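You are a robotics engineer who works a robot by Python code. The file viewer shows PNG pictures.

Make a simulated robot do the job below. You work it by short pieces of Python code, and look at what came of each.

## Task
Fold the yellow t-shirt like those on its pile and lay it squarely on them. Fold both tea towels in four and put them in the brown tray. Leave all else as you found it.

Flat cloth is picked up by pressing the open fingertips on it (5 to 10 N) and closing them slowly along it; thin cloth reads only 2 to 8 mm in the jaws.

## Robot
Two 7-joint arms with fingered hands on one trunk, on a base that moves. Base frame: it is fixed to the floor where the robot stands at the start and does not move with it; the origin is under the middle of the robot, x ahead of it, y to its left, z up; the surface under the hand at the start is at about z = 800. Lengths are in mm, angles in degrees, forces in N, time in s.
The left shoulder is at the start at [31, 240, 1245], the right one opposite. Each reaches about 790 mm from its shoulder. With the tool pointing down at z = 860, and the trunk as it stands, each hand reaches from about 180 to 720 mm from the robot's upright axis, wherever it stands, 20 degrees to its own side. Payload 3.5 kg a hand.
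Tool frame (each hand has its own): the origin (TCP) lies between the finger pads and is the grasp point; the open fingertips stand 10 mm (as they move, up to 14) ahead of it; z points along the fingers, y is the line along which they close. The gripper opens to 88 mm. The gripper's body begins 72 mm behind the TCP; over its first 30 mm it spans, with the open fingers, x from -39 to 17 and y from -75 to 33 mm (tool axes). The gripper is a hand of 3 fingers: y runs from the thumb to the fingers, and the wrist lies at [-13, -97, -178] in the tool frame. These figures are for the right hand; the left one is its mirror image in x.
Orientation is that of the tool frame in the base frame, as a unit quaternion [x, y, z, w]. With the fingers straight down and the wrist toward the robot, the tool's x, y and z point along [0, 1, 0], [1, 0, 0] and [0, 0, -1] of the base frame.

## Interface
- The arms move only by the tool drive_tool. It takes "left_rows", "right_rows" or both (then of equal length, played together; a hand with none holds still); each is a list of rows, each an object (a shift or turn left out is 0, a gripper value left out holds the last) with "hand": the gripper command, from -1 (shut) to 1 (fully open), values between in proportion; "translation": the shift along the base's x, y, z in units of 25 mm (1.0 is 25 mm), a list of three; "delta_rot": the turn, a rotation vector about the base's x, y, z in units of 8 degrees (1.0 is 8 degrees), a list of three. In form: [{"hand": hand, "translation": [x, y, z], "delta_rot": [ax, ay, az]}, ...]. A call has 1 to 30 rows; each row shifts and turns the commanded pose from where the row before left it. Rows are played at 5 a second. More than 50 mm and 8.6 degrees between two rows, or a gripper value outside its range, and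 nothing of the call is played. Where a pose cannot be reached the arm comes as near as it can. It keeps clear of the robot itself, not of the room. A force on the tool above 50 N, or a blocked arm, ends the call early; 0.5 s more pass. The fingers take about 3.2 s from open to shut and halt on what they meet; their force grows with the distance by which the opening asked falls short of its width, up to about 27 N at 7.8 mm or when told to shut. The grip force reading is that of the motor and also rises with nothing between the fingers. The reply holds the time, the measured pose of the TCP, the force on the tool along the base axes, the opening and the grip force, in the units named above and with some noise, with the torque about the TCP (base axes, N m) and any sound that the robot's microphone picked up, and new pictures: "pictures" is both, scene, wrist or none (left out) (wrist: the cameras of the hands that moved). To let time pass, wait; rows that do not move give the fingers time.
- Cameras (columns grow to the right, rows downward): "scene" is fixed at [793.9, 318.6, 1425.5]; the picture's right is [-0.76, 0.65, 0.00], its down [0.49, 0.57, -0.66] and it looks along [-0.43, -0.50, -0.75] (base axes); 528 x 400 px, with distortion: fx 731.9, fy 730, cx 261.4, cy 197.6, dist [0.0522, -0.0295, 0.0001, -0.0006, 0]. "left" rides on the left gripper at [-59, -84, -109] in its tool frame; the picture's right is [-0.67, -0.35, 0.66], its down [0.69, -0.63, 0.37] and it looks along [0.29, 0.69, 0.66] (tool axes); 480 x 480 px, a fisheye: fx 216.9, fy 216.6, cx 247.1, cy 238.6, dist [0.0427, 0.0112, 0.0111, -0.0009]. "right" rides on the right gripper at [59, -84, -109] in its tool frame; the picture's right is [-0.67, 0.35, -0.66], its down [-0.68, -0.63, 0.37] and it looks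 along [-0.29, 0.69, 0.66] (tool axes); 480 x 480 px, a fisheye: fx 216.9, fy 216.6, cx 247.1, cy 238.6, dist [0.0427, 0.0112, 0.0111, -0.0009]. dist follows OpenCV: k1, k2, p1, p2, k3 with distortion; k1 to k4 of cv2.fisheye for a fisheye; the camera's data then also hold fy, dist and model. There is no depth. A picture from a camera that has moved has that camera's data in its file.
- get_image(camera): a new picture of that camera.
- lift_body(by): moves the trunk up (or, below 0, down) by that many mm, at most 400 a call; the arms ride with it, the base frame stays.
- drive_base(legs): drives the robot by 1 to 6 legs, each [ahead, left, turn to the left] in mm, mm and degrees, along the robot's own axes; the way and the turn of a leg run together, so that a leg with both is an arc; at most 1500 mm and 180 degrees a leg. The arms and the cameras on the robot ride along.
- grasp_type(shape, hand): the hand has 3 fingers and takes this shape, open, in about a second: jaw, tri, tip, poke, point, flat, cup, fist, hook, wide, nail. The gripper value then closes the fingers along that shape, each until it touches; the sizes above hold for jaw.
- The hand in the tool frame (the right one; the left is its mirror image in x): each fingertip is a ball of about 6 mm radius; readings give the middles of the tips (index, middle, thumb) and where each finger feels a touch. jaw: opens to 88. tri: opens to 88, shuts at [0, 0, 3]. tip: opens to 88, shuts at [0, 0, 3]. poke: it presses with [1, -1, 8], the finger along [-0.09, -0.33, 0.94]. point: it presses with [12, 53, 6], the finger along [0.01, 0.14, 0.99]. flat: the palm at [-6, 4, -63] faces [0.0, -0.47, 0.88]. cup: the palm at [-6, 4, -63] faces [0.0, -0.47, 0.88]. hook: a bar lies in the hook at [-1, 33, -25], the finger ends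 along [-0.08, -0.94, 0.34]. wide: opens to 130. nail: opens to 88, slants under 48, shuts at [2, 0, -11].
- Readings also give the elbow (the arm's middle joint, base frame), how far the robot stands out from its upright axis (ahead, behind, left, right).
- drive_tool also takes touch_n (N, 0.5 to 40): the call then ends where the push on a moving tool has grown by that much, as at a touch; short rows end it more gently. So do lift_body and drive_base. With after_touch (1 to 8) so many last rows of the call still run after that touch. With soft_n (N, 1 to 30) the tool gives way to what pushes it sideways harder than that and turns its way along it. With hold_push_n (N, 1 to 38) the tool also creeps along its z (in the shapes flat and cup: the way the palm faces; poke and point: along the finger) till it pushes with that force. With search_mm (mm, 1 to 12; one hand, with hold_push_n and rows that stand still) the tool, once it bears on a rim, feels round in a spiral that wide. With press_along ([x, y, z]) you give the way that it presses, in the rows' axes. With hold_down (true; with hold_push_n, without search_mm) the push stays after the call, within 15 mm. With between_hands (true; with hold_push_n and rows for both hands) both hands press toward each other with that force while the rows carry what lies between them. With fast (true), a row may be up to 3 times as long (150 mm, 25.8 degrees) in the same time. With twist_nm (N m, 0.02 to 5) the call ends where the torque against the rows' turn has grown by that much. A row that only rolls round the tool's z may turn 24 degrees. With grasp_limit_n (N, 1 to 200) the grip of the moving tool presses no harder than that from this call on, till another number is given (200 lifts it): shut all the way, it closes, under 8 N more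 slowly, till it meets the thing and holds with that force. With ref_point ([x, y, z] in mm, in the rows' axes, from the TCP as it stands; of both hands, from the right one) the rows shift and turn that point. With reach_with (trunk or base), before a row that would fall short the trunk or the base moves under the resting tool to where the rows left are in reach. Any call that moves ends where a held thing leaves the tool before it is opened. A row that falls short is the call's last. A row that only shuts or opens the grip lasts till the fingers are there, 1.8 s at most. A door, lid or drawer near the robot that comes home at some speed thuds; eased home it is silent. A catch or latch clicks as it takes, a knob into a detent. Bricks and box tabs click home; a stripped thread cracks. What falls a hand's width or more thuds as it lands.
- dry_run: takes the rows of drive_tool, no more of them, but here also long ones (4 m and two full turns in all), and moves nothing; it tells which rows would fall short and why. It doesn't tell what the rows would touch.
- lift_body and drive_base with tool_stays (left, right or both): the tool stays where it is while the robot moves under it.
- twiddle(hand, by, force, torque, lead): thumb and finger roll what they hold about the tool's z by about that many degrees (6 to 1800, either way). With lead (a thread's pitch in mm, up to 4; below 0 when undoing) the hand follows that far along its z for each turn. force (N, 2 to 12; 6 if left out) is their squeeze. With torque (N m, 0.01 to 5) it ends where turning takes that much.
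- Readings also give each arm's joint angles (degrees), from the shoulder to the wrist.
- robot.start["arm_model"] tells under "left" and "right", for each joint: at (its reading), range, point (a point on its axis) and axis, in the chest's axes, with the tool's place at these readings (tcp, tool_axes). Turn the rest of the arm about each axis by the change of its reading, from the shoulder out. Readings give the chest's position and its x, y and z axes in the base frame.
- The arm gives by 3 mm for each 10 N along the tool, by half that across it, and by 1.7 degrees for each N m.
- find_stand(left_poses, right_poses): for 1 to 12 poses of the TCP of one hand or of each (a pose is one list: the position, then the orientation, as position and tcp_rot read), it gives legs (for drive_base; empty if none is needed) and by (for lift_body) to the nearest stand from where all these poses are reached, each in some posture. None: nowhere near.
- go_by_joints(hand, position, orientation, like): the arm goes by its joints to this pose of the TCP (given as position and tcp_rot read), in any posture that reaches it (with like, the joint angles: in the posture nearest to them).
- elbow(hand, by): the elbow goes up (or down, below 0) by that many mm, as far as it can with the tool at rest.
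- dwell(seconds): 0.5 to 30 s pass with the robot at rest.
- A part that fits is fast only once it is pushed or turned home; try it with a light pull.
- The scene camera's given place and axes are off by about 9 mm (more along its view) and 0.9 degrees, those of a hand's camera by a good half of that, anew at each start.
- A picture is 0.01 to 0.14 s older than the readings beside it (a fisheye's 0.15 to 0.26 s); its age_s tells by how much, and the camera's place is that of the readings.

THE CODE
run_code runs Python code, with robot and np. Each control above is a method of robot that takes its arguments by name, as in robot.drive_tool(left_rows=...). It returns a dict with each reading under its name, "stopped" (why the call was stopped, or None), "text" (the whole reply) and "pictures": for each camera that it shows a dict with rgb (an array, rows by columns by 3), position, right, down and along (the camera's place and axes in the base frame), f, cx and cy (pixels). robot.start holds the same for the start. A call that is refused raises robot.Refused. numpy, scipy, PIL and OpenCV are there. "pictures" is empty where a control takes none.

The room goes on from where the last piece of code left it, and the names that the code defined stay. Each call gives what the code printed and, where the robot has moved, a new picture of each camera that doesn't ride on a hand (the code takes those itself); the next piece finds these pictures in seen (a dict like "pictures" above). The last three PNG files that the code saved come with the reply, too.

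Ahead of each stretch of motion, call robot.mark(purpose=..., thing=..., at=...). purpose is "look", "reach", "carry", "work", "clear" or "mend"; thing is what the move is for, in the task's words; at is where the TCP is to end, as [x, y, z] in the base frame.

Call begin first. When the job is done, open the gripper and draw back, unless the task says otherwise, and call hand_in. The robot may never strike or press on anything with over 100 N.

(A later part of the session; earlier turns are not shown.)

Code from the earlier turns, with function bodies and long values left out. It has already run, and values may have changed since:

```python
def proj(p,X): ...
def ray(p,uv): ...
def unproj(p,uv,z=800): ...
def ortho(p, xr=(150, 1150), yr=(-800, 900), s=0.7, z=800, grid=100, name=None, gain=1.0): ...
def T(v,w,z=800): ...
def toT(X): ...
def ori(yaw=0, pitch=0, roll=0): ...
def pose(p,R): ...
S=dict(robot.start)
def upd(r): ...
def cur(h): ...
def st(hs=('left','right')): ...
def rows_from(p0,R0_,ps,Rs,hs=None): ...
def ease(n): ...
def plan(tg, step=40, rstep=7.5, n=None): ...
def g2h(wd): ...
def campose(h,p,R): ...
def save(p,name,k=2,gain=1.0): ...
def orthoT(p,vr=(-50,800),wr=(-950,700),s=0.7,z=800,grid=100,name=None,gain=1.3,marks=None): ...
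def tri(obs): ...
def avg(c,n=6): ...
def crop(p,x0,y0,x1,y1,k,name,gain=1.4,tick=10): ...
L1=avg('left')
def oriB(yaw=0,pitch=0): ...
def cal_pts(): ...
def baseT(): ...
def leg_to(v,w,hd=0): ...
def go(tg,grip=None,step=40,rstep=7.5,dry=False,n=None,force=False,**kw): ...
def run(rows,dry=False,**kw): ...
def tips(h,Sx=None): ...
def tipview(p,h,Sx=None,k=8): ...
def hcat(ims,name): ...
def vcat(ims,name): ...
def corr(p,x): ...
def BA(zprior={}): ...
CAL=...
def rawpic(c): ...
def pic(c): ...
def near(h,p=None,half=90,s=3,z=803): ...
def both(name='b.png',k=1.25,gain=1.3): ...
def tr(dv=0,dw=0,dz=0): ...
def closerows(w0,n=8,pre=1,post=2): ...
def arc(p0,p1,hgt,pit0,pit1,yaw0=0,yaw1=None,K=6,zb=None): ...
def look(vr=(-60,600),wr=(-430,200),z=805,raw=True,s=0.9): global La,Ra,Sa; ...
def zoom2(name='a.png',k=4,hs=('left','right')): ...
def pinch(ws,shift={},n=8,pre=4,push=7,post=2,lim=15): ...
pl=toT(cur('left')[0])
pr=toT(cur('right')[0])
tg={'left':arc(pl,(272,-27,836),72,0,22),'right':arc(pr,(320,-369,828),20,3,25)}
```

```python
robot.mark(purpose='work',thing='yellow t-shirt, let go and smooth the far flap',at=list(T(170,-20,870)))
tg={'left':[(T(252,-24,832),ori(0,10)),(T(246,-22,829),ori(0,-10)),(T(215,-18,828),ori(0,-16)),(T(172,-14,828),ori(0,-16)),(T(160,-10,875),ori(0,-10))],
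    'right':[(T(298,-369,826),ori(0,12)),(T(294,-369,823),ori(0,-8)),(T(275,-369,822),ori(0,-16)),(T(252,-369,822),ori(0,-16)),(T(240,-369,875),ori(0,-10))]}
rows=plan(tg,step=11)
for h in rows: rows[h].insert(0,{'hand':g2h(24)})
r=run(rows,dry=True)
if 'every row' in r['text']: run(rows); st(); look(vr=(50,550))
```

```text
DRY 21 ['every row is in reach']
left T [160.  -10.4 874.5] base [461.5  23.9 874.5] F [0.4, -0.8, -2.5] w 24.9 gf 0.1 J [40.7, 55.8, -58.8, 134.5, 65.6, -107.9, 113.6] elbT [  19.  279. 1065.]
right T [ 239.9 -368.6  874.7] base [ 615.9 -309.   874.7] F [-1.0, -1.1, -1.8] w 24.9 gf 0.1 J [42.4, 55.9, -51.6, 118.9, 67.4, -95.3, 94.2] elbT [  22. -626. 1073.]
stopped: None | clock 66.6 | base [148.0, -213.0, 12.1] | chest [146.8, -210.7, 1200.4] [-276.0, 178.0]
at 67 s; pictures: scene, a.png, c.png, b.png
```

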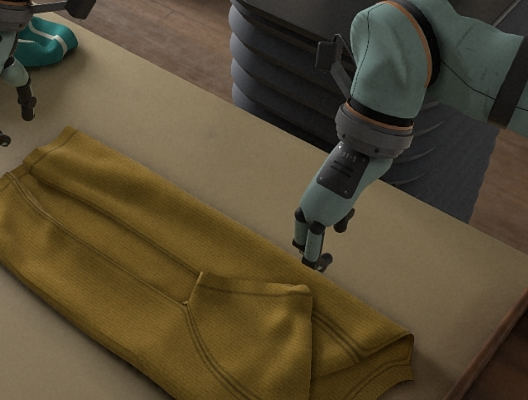

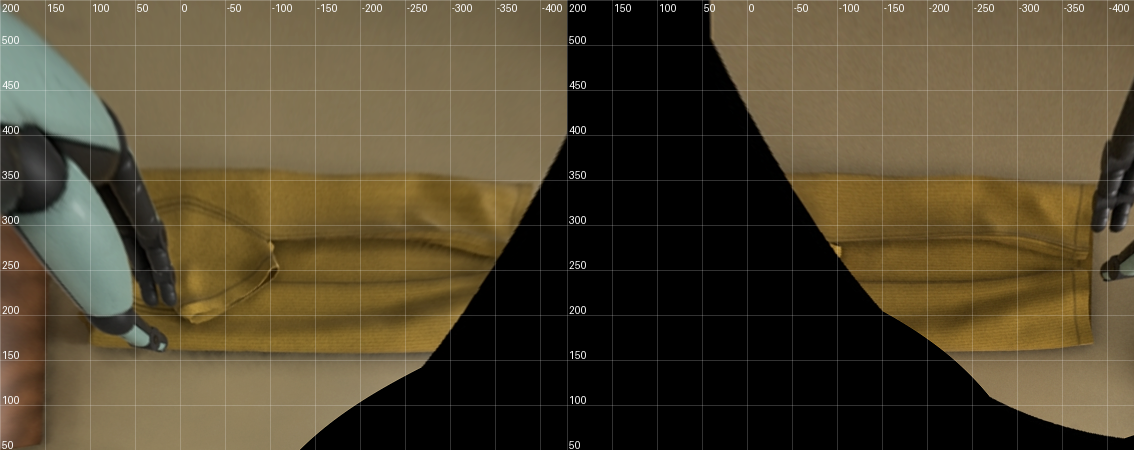

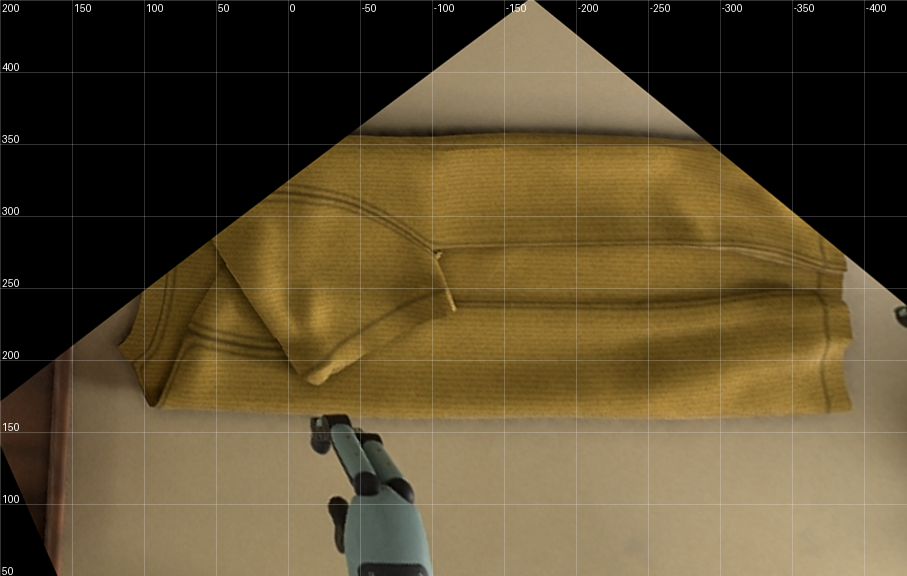

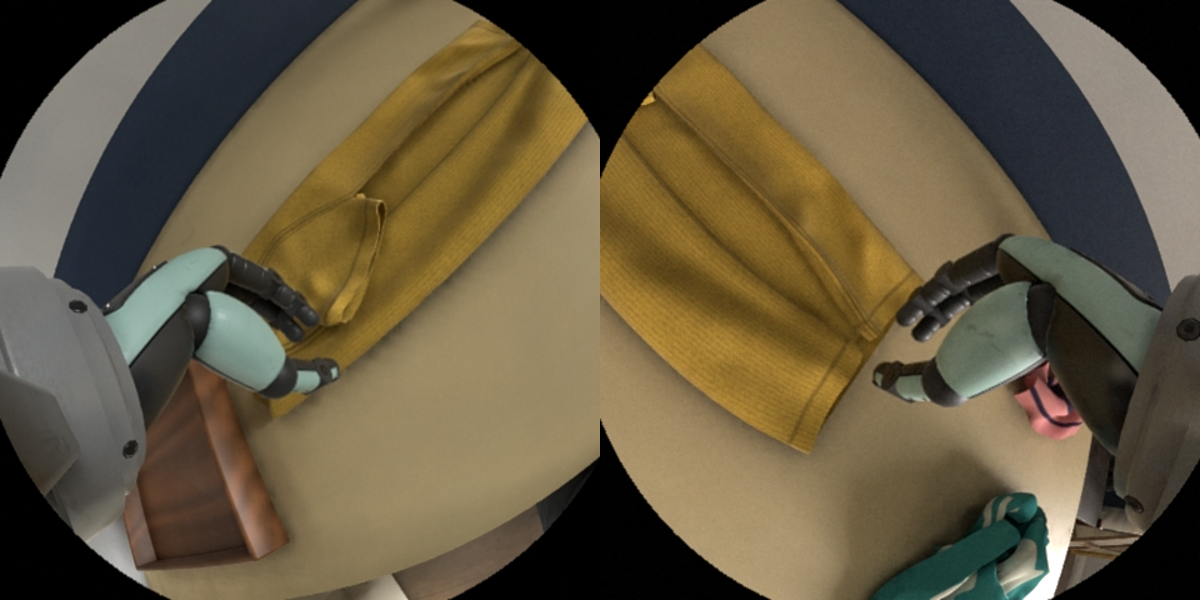

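```python
def dry_seq(tg,**kw):
    # waypoints as long rows
    rows={}
    for h,wp in tg.items():
        p,R=cur(h); rows[h]=rows_from(p,R,[a for a,b in wp],[b for a,b in wp])
    r=robot.dry_run(**{h+'_rows':v for h,v in rows.items()}); print([l for l in r['text'].split('\n') if 'fingertips at' not in l]); return r
for yl,yr,pe in [(-80,80,0),(-65,70,0),(-60,70,15)]:
    tg={'left':[(T(260,40,880),ori(yl/2)),(T(340,75,850),ori(yl)),(T(340,75,812),ori(yl)),(T(340,-20,940),ori(yl)),(T(340,-135,1030),ori(yl)),(T(340,-250,930),ori(yl,pe/2)),(T(340,-330,835),ori(yl,pe))],
    'right':[(T(200,-150,880),ori(yr/2)),(T(182,75,850),ori(yr)),(T(182,75,812),ori(yr)),(T(182,-20,940),ori(yr)),(T(182,-135,1030),ori(yr,10)),(T(182,-250,930),ori(yr,15)),(T(182,-330,835),ori(yr,20))]}
    dry_seq(tg)
L1c=corr(L1,CAL['left'])
orthoT(L1c,vr=(300,700),wr=(200,620),s=2.2,z=836,name='b.png',grid=50,gain=1.5)
```

```text
['every row is in reach']
['every row is in reach']
['every row is in reach']
at 67 s; pictures: scene, b.png
```

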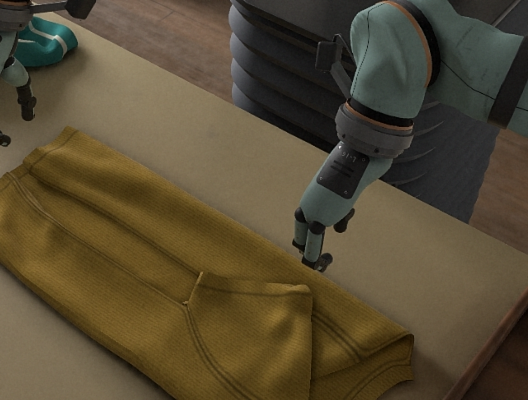

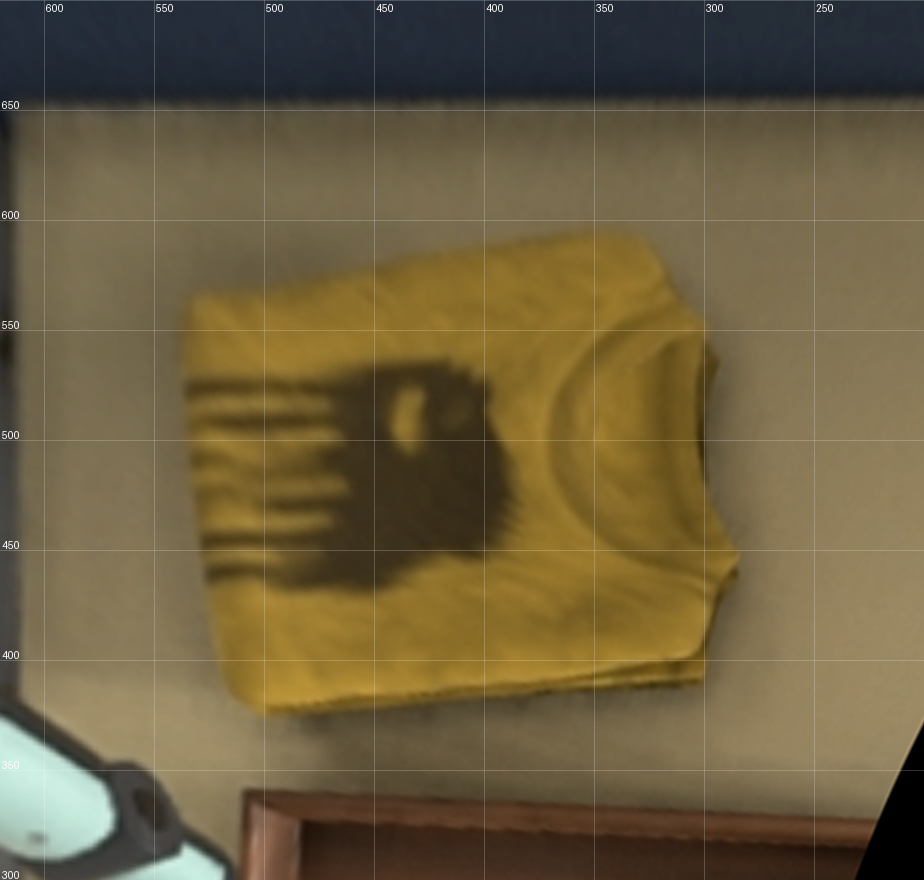

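```python
robot.mark(purpose='reach',thing='yellow t-shirt, both shoulder corners',at=list(T(340,72,835)))
go({'left':[(T(280,45,885),ori(-45)),(T(338,72,842),ori(-80))],'right':[(T(200,-120,885),ori(45)),(T(184,72,842),ori(80))]},grip={'left':36,'right':36}); st()
def nearv(h,c,half=90,s=3,z=808,p=None):
    p=p or avg(h,3)
    return orthoT(p,vr=(c[0]-half,c[0]+half),wr=(c[1]-half,c[1]+half),s=s,z=z,grid=20,gain=1.4,marks=list(toT(tips('left')))+list(toT(tips('right'))))
hcat([nearv('left',(320,60)),nearv('right',(200,60))],'a.png'); both()
```

```text
DRY 12 ['every row is in reach']
left T [338.3  72.1 842.5] base [618.2 142.5 842.5] F [-0.8, -2.3, -2.0] w 36.1 gf 0.0 J [50.8, 51.4, -50.9, 68.6, 125.0, -72.4, -49.2] elbT [  62.  254. 1086.]
right T [184.3  70.9 842.5] base [468.  108.5 842.5] F [0.6, 0.3, -1.0] w 34.5 gf 0.1 J [71.4, -4.6, -75.3, 63.2, 75.6, -53.3, 15.2] elbT [ 105. -302. 1072.]
stopped: None | clock 70.1 | base [148.0, -213.0, 12.1] | chest [147.2, -208.4, 1200.6] [-276.0, 178.0]
at 70 s; pictures: scene, a.png, b.png
```

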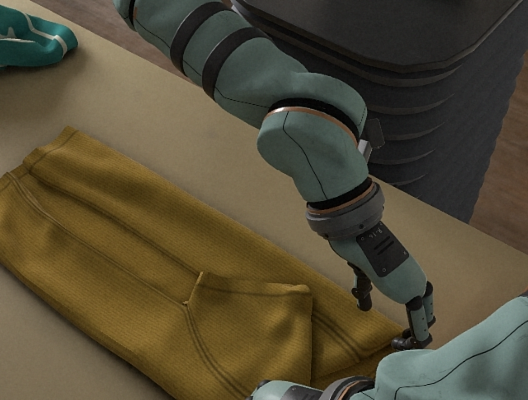

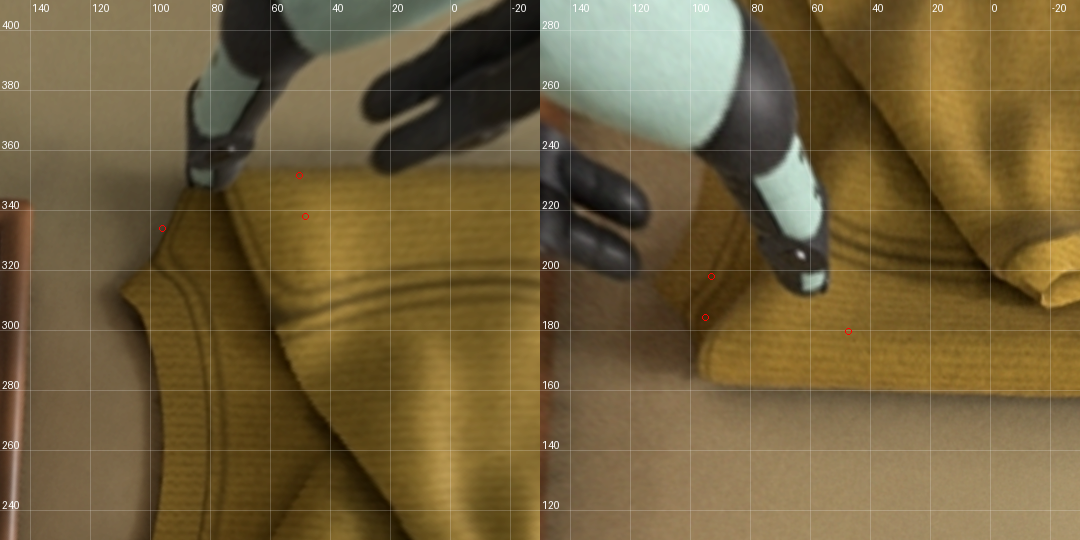

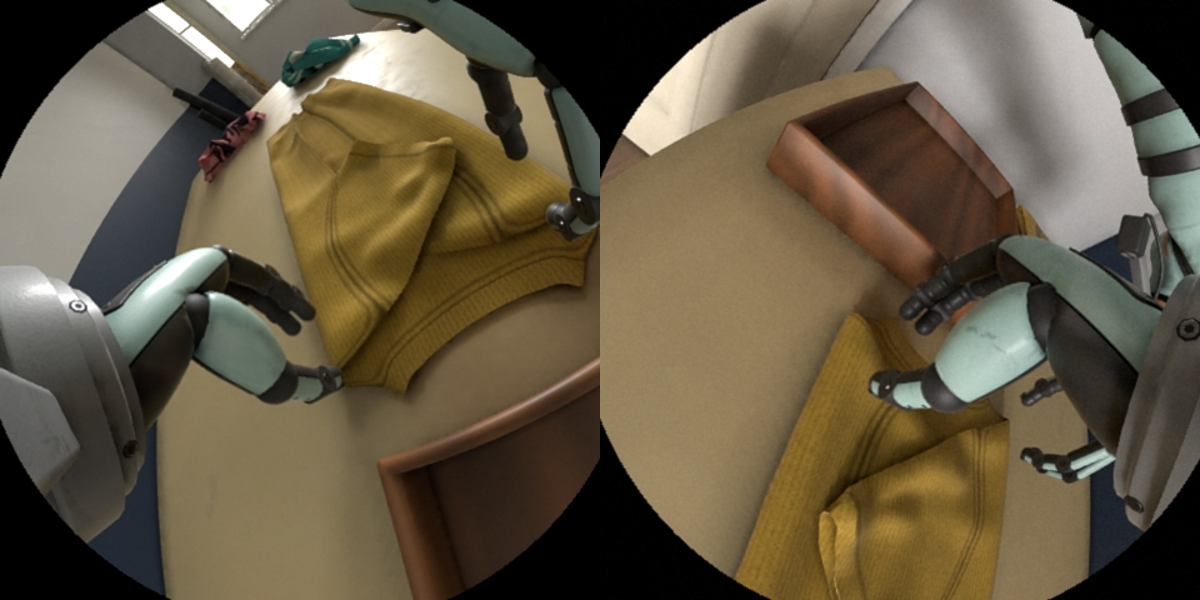

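```python
go({'left':[(T(334,63,830),ori(-85)),(T(334,63,817),ori(-85))],'right':[(T(179,68,830),ori(84)),(T(179,68,817),ori(84))]},step=9)
robot.mark(purpose='work',thing='yellow t-shirt, pinch both shoulders',at=list(T(334,58,813)))
r=pinch({'left':36,'right':35},{'left':6,'right':-6}); zoom2(); both()
```

```text
DRY 4 ['every row is in reach']
left T [334.9  56.4 811.8] base [618.2 126.4 811.8] F [-2.7, -0.6, 8.6] w 5.7 gf 15.2 J [50.9, 45.7, -51.4, 61.9, 125.2, -74.9, -55.8] elbT [  72.  230. 1069.]
right T [177.5  63.5 810.5] base [462.9  99.9 810.5] F [-0.9, 1.4, 7.4] w 8.2 gf 15.4 J [72.6, -4.6, -83.1, 59.3, 82.9, -44.2, 5.5] elbT [ 106. -301. 1073.]
stopped: None | clock 76.6 | base [147.9, -213.0, 12.1] | chest [145.5, -209.6, 1200.2] [-276.0, 178.0]
left [[-4.8, 6.6, 2.4], [8.6, 6.4, 1.9], [0.1, -3.5, 1.0]]
right [[4.5, 9.6, 2.6], [-9.4, 8.1, 1.5], [-0.1, -3.3, -0.4]]
at 77 s; pictures: scene, a.png, b.png
```

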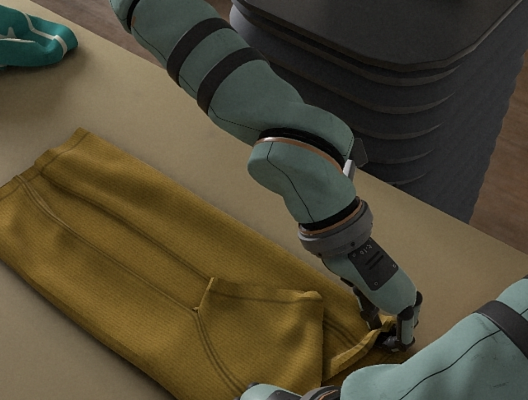

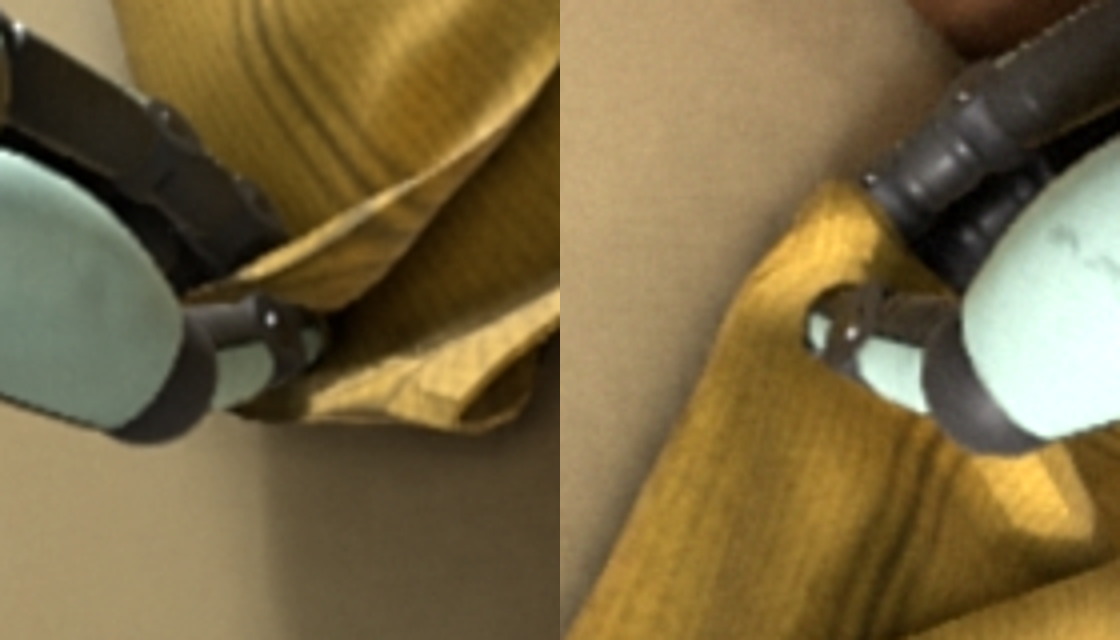

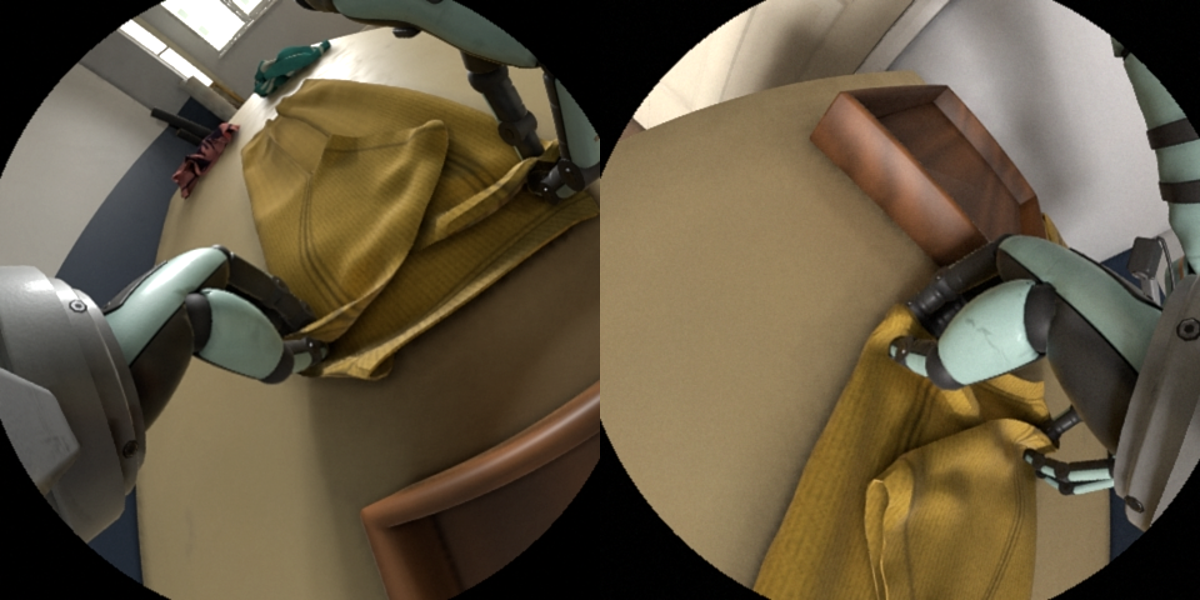

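```python
robot.mark(purpose='work',thing='yellow t-shirt, fold in half',at=list(T(335,-300,840)))
tg={'left':[(T(335,50,845),ori(-85)),(T(335,0,920),ori(-85,-3)),(T(335,-80,968),ori(-83,-6)),(T(335,-150,968),ori(-82,-8))],
    'right':[(T(177,56,845),ori(84)),(T(177,5,920),ori(84,3)),(T(177,-77,968),ori(83,8)),(T(177,-148,968),ori(82,12))]}
go(tg,step=22); st(); both()
```

```text
DRY 14 ['every row is in reach']
left T [ 334.3 -149.2  963.7] base [661.4 -74.6 963.7] F [-0.4, -0.9, -1.3] w 4.0 gf 14.4 J [77.6, 35.2, -64.6, 77.0, 114.1, -77.2, -7.6] elbT [ 149.  142. 1158.]
right T [ 178.3 -149.1  965.6] base [ 509.  -107.7  965.6] F [-1.1, 0.4, -1.1] w 6.3 gf 15.5 J [72.1, 48.6, -74.3, 119.1, 83.6, -42.2, 15.1] elbT [ 114. -560. 1154.]
stopped: None | clock 80.5 | base [148.0, -213.1, 12.1] | chest [148.0, -210.7, 1200.6] [-276.0, 178.0]
at 81 s; pictures: scene, b.png
```

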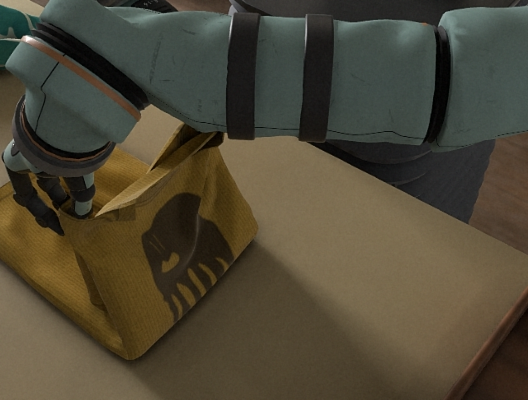

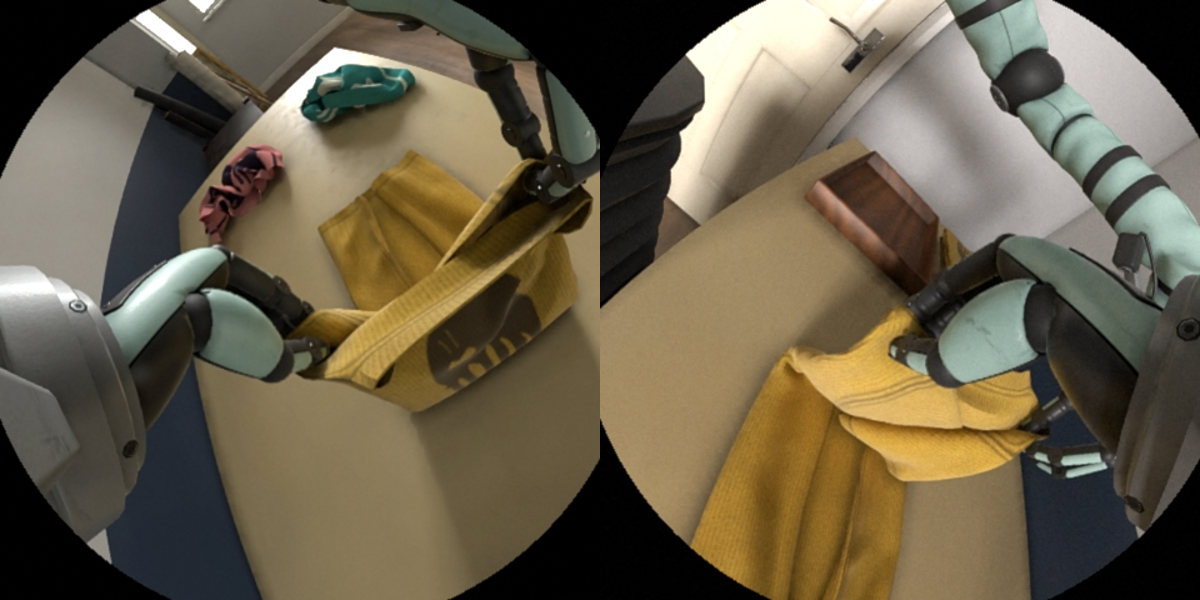

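```python
Sa=pic('scene'); print(toT(unproj(Sa,[(257,236),(134,360)],805)))
La=pic('left'); print(toT(unproj(La,[(412/1.25,151/1.25),(320/1.25,228/1.25)],805)))
tg={'left':[(T(335,-225,935),ori(-80,-10)),(T(335,-280,880),ori(-80,-12)),(T(335,-298,850),ori(-80,-12))],
    'right':[(T(177,-224,935),ori(82,16)),(T(177,-279,880),ori(82,20)),(T(177,-297,850),ori(82,22))]}
go(tg,step=20); st(); look(vr=(50,450),wr=(-500,0),z=812,s=1.15)
```

```text
[[ 162.23576513  -98.76450186  805.        ]
 [ 350.35886927 -100.07163987  805.        ]]
[[ 160.53711514 -373.07649355  805.        ]
 [ 335.66799788 -376.23455112  805.        ]]
DRY 10 ['every row is in reach']
left T [ 335.7 -299.3  849.2] base [ 694.8 -220.9  849.2] F [-0.6, -1.9, 0.3] w 4.0 gf 14.6 J [80.4, -5.1, -66.1, 25.2, 105.3, -67.7, -22.7] elbT [ 121.  -61. 1117.]
right T [ 176.2 -296.9  849.9] base [ 538.4 -252.5  849.9] F [-0.4, 0.9, 1.2] w 6.3 gf 15.0 J [36.5, 63.0, -60.6, 109.7, 124.0, -33.5, -59.4] elbT [ -14. -654. 1081.]
stopped: None | clock 83.9 | base [148.0, -213.1, 12.1] | chest [147.8, -212.5, 1200.6] [-276.0, 178.0]
at 84 s; pictures: scene, a.png, c.png, b.png
```

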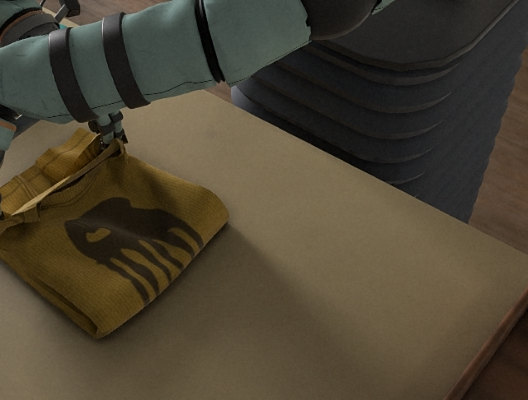

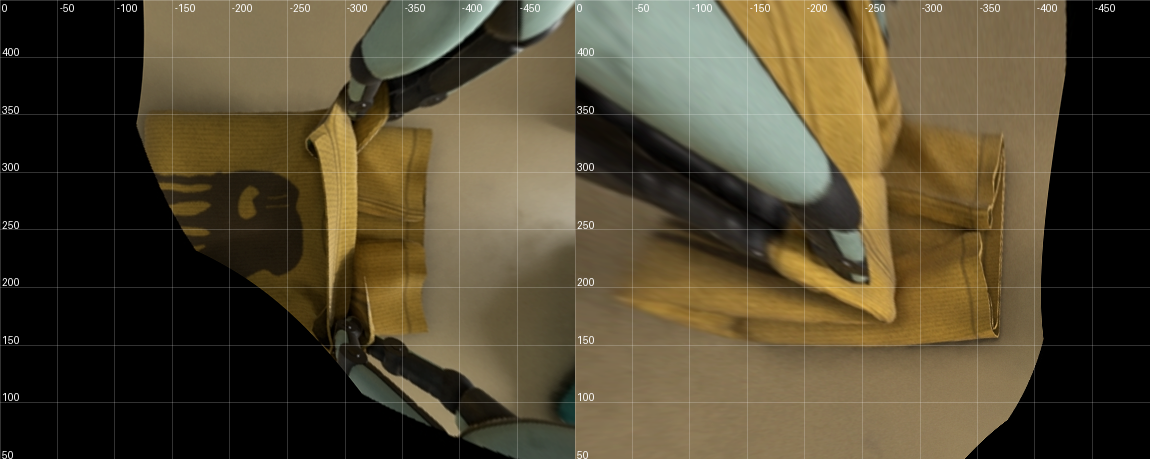

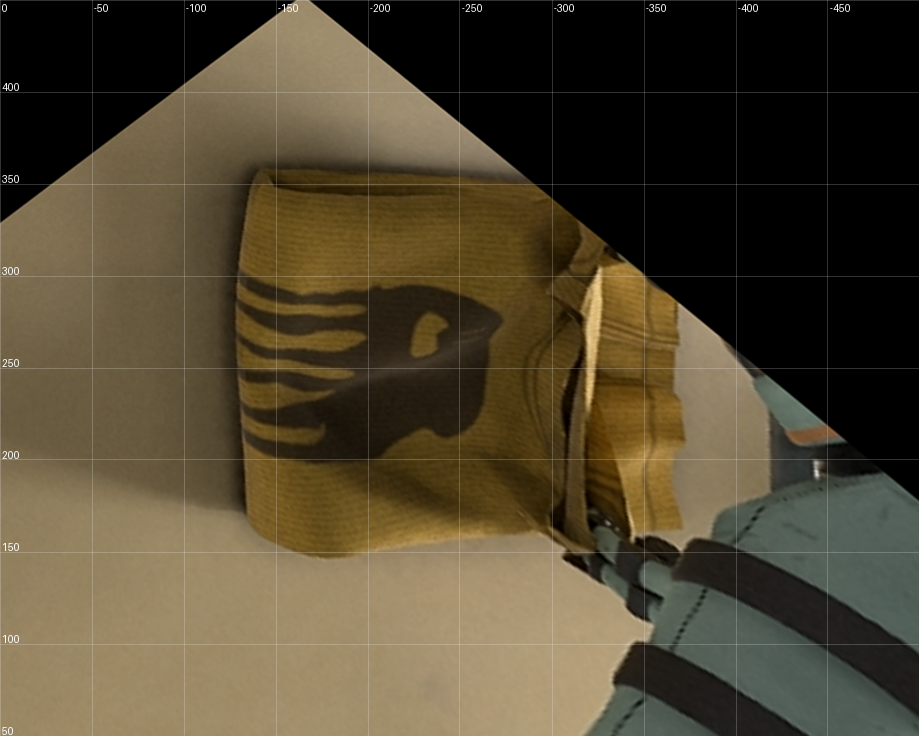

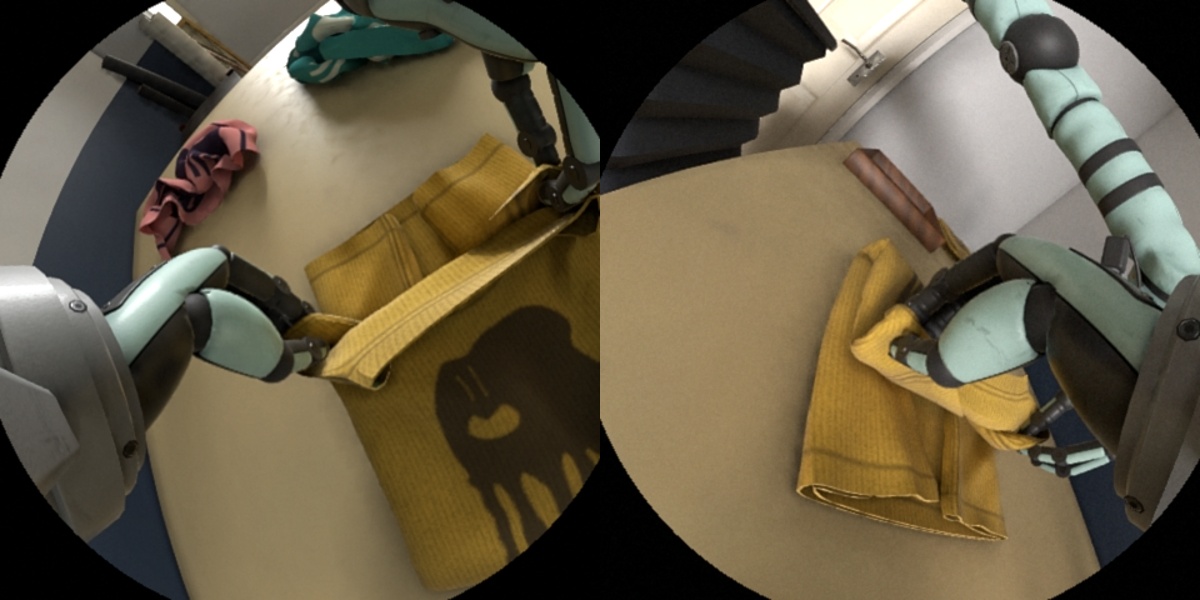

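```python
r=upd(robot.drive_base(legs=[leg_to(-197,-255)],tool_stays='both')); print(r['stopped'],baseT())
go({'left':[(T(334,-308,836),ori(-80,-8))],'right':[(T(179,-307,836),ori(82,15))]},step=8)
robot.mark(purpose='work',thing='yellow t-shirt, let go and smooth the collar',at=list(T(330,-385,880)))
tg={'left':[(T(332,-312,835),ori(-80,4)),(T(328,-322,834),ori(-80,14)),(T(324,-355,832),ori(-80,16)),(T(322,-392,830),ori(-80,16)),(T(322,-402,880),ori(-75,10))],
    'right':[(T(181,-310,835),ori(82,0)),(T(185,-320,834),ori(82,-14)),(T(189,-355,832),ori(82,-16)),(T(191,-392,830),ori(82,-16)),(T(191,-402,880),ori(75,-10))]}
rows=plan(tg,step=11)
for h in rows: rows[h].insert(0,{'hand':g2h(28)})
r=run(rows,dry=True)
if 'every row' in r['text']: run(rows); st(); look(vr=(50,450),wr=(-500,0),z=815,s=1.15)
```

```text
None (np.float64(-193.46180531377445), np.float64(-252.1752959445775), np.float64(-0.20000000000000107))
DRY 3 ['every row is in reach']
DRY 19 ['every row is in reach']
left T [ 322.6 -401.7  879.7] base [ 703.8 -323.7  879.7] F [-1.5, -2.6, -1.4] w 26.8 gf 0.1 J [72.9, 12.1, -70.9, 59.5, 97.8, -41.4, -14.0] elbT [ 138.  -42. 1096.]
right T [ 190.8 -402.3  879.8] base [ 575.1 -352.4  879.8] F [-0.2, 0.6, 0.0] w 30.0 gf 0.0 J [72.2, 65.5, -88.0, 118.0, 91.0, -48.0, 5.6] elbT [  69. -703. 1189.]
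stopped: None | clock 93.0 | base [167.7, -287.5, 12.1] | chest [164.0, -287.2, 1200.9] [-276.0, 178.0]
at 93 s; pictures: scene, a.png, c.png, b.png
```

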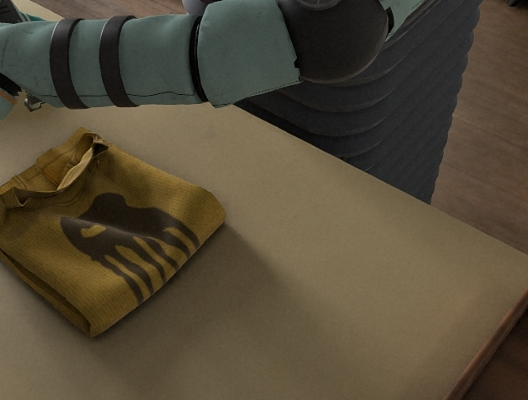

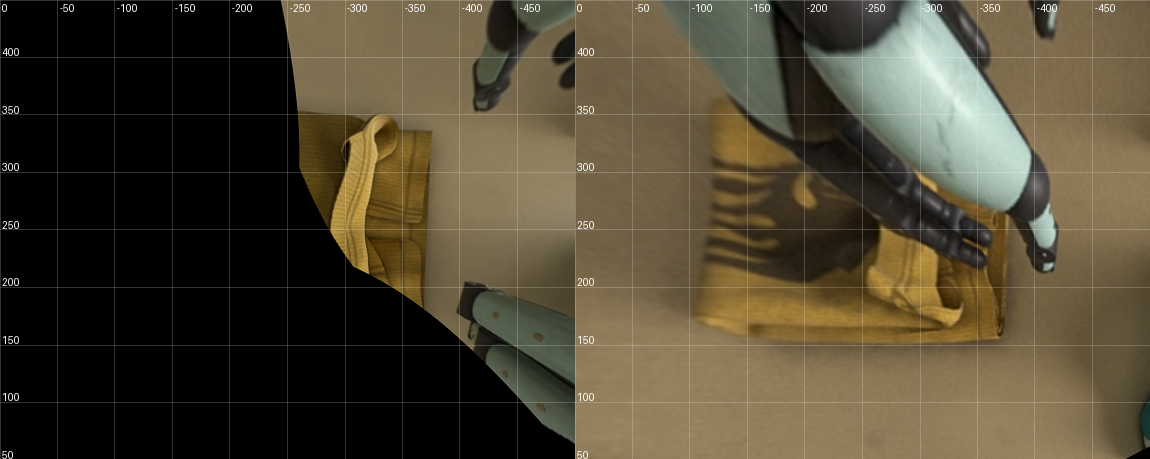

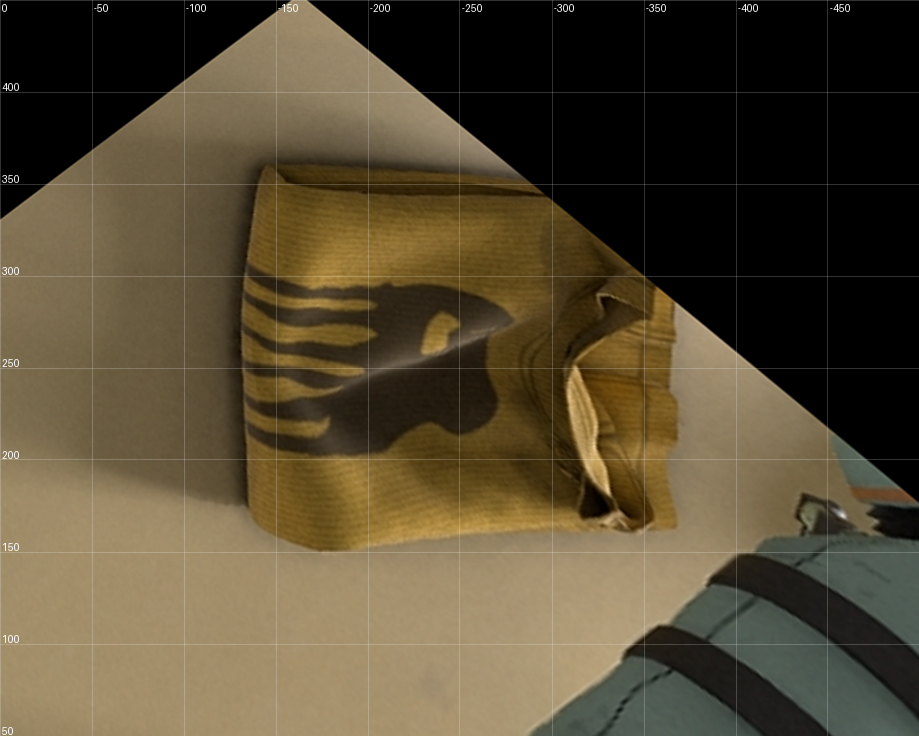

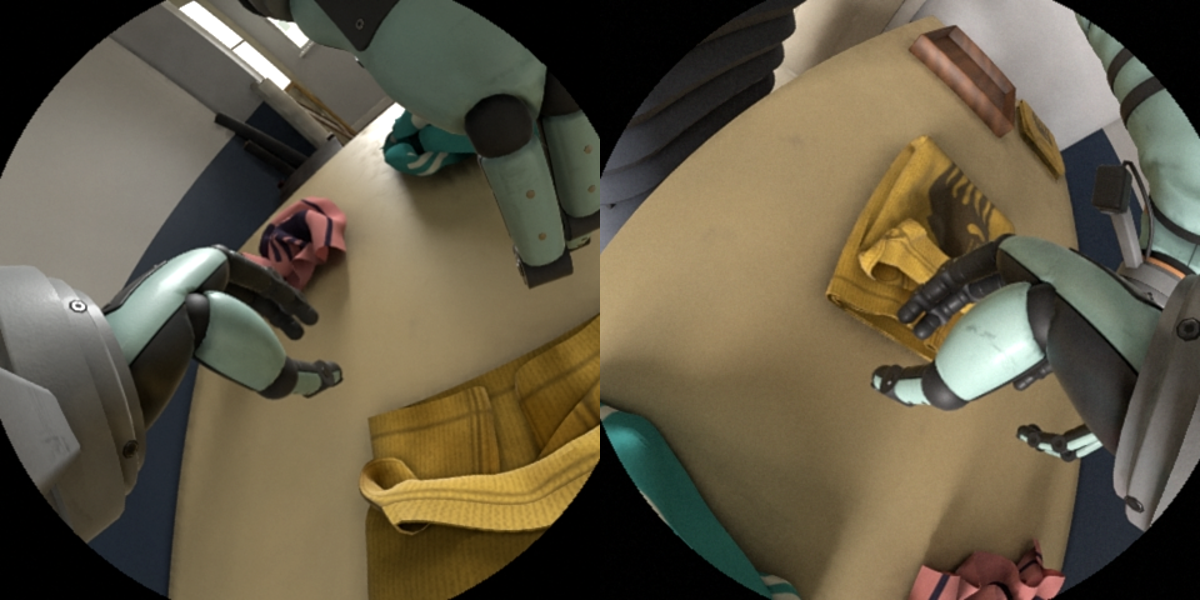

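```python
robot.mark(purpose='work',thing='yellow t-shirt, stroke the collar flat',at=list(T(255,-390,822)))
tg={'left':[(T(315,-230,895),ori(-55)),(T(250,-110,890),ori(-30)),(T(200,-100,880),ori(-20))],
    'right':[(T(200,-380,895),ori(45)),(T(245,-290,890),ori(12)),(T(254,-258,845),ori(5))]}
go(tg,grip={'left':42,'right':84},step=30)
st()
go({'right':[(T(254,-268,835),ori(5)),(T(254,-305,830),ori(5)),(T(254,-350,824),ori(5)),(T(254,-392,821),ori(5)),(T(250,-402,865),ori(5))]},step=11)
st(); look(vr=(50,450),wr=(-500,0),z=815,s=1.15)
```

```text
DRY 13 ['every row is in reach']
left T [ 200.2 -100.   880.5] base [519.9 -55.1 880.5] F [-0.7, -0.1, -0.6] w 39.8 gf 0.0 J [53.0, 63.2, -72.8, 131.1, 48.4, -76.2, 92.6] elbT [  38.  216. 1122.]
right T [ 254.1 -257.5  845.4] base [ 606.1 -197.5  845.4] F [-0.7, 0.9, 1.2] w 80.0 gf 0.1 J [61.4, 28.9, -76.5, 104.2, 52.4, -97.7, 116.1] elbT [ 112. -561. 1062.]
stopped: None | clock 96.6 | base [167.7, -287.5, 12.1] | chest [163.1, -285.1, 1200.6] [-276.0, 178.0]
DRY 19 ['every row is in reach']
left T [ 200.2 -100.6  880.6] base [520.  -55.7 880.6] F [-0.5, 0.6, 0.2] w 39.8 gf 0.1 J [52.9, 63.1, -72.9, 130.9, 48.3, -76.0, 92.5] elbT [  38.  215. 1122.]
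right T [ 249.7 -402.6  864.9] base [ 632.7 -340.2  864.9] F [-0.4, 0.3, -1.2] w 80.0 gf 0.1 J [57.8, 56.8, -75.9, 120.1, 50.7, -82.0, 106.1] elbT [  64. -688. 1117.]
stopped: None | clock 100.7 | base [167.7, -287.5, 12.1] | chest [162.8, -285.8, 1201.3] [-276.0, 178.0]
at 101 s; pictures: scene, a.png, c.png, b.png
```

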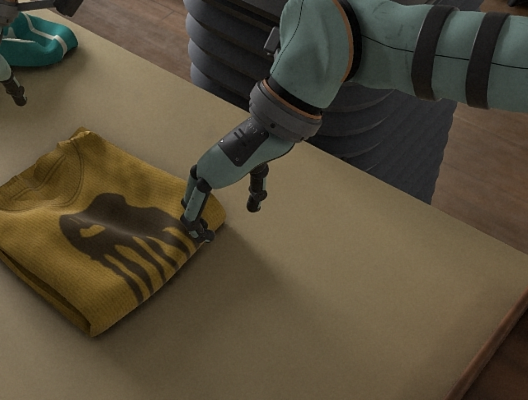

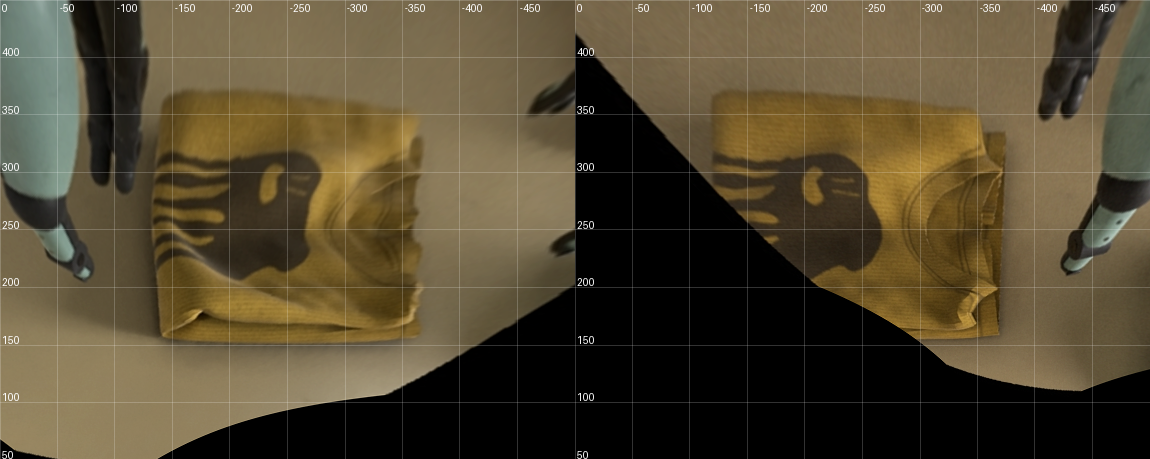

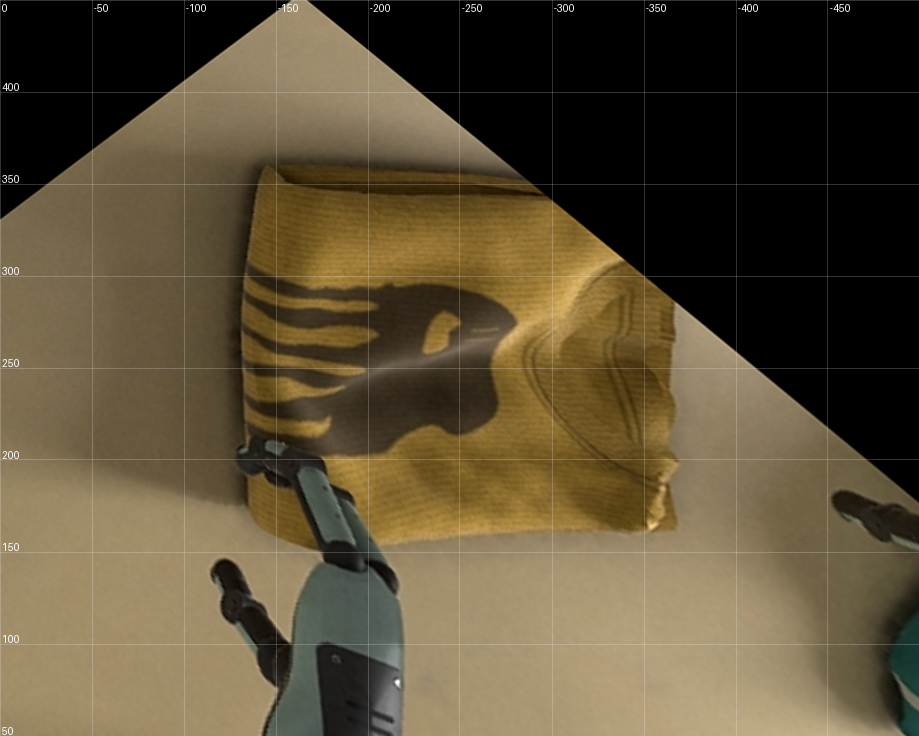

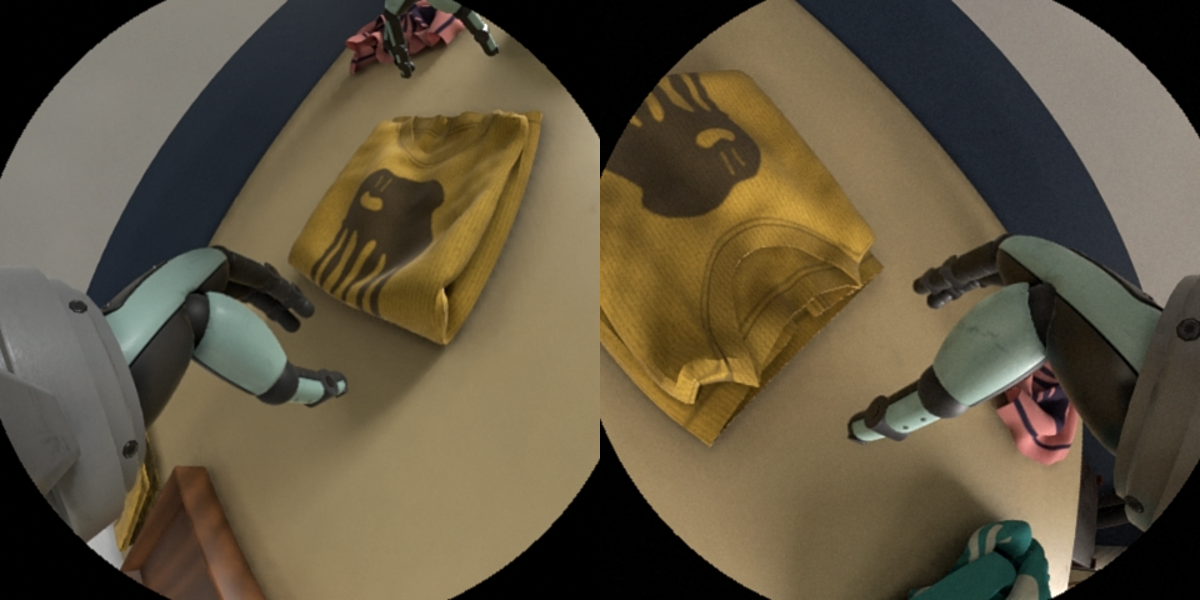

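```python
robot.mark(purpose='reach',thing='folded yellow t-shirt, near edge',at=list(T(174,-168,815)))
go({'left':[(T(176,-160,868),ori(-14,7)),(T(172,-167,848),ori(-14,7))],'right':[(T(185,-335,868),ori(14,7)),(T(173,-322,845),ori(14,7))]},grip={'left':44,'right':44},step=18); st()
hcat([nearv('left',(175,-175),z=803),nearv('right',(175,-320),z=803)],'a.png'); both()
```

```text
DRY 8 ['every row is in reach']
left T [ 172.  -166.9  848.1] base [ 506.6 -126.4  848.1] F [-2.5, -0.4, -0.2] w 42.6 gf 0.1 J [46.1, 46.0, -76.9, 130.1, 34.2, -96.8, 112.0] elbT [  46.  159. 1042.]
right T [ 172.8 -322.5  845.1] base [ 540.5 -278.3  845.1] F [-0.8, 0.6, 2.1] w 43.6 gf 0.0 J [51.6, 44.6, -82.8, 128.7, 34.3, -96.8, 117.1] elbT [  65. -647. 1055.]
stopped: None | clock 102.8 | base [167.7, -287.5, 12.1] | chest [162.9, -286.0, 1200.2] [-276.0, 178.0]
at 103 s; pictures: scene, a.png, b.png
```

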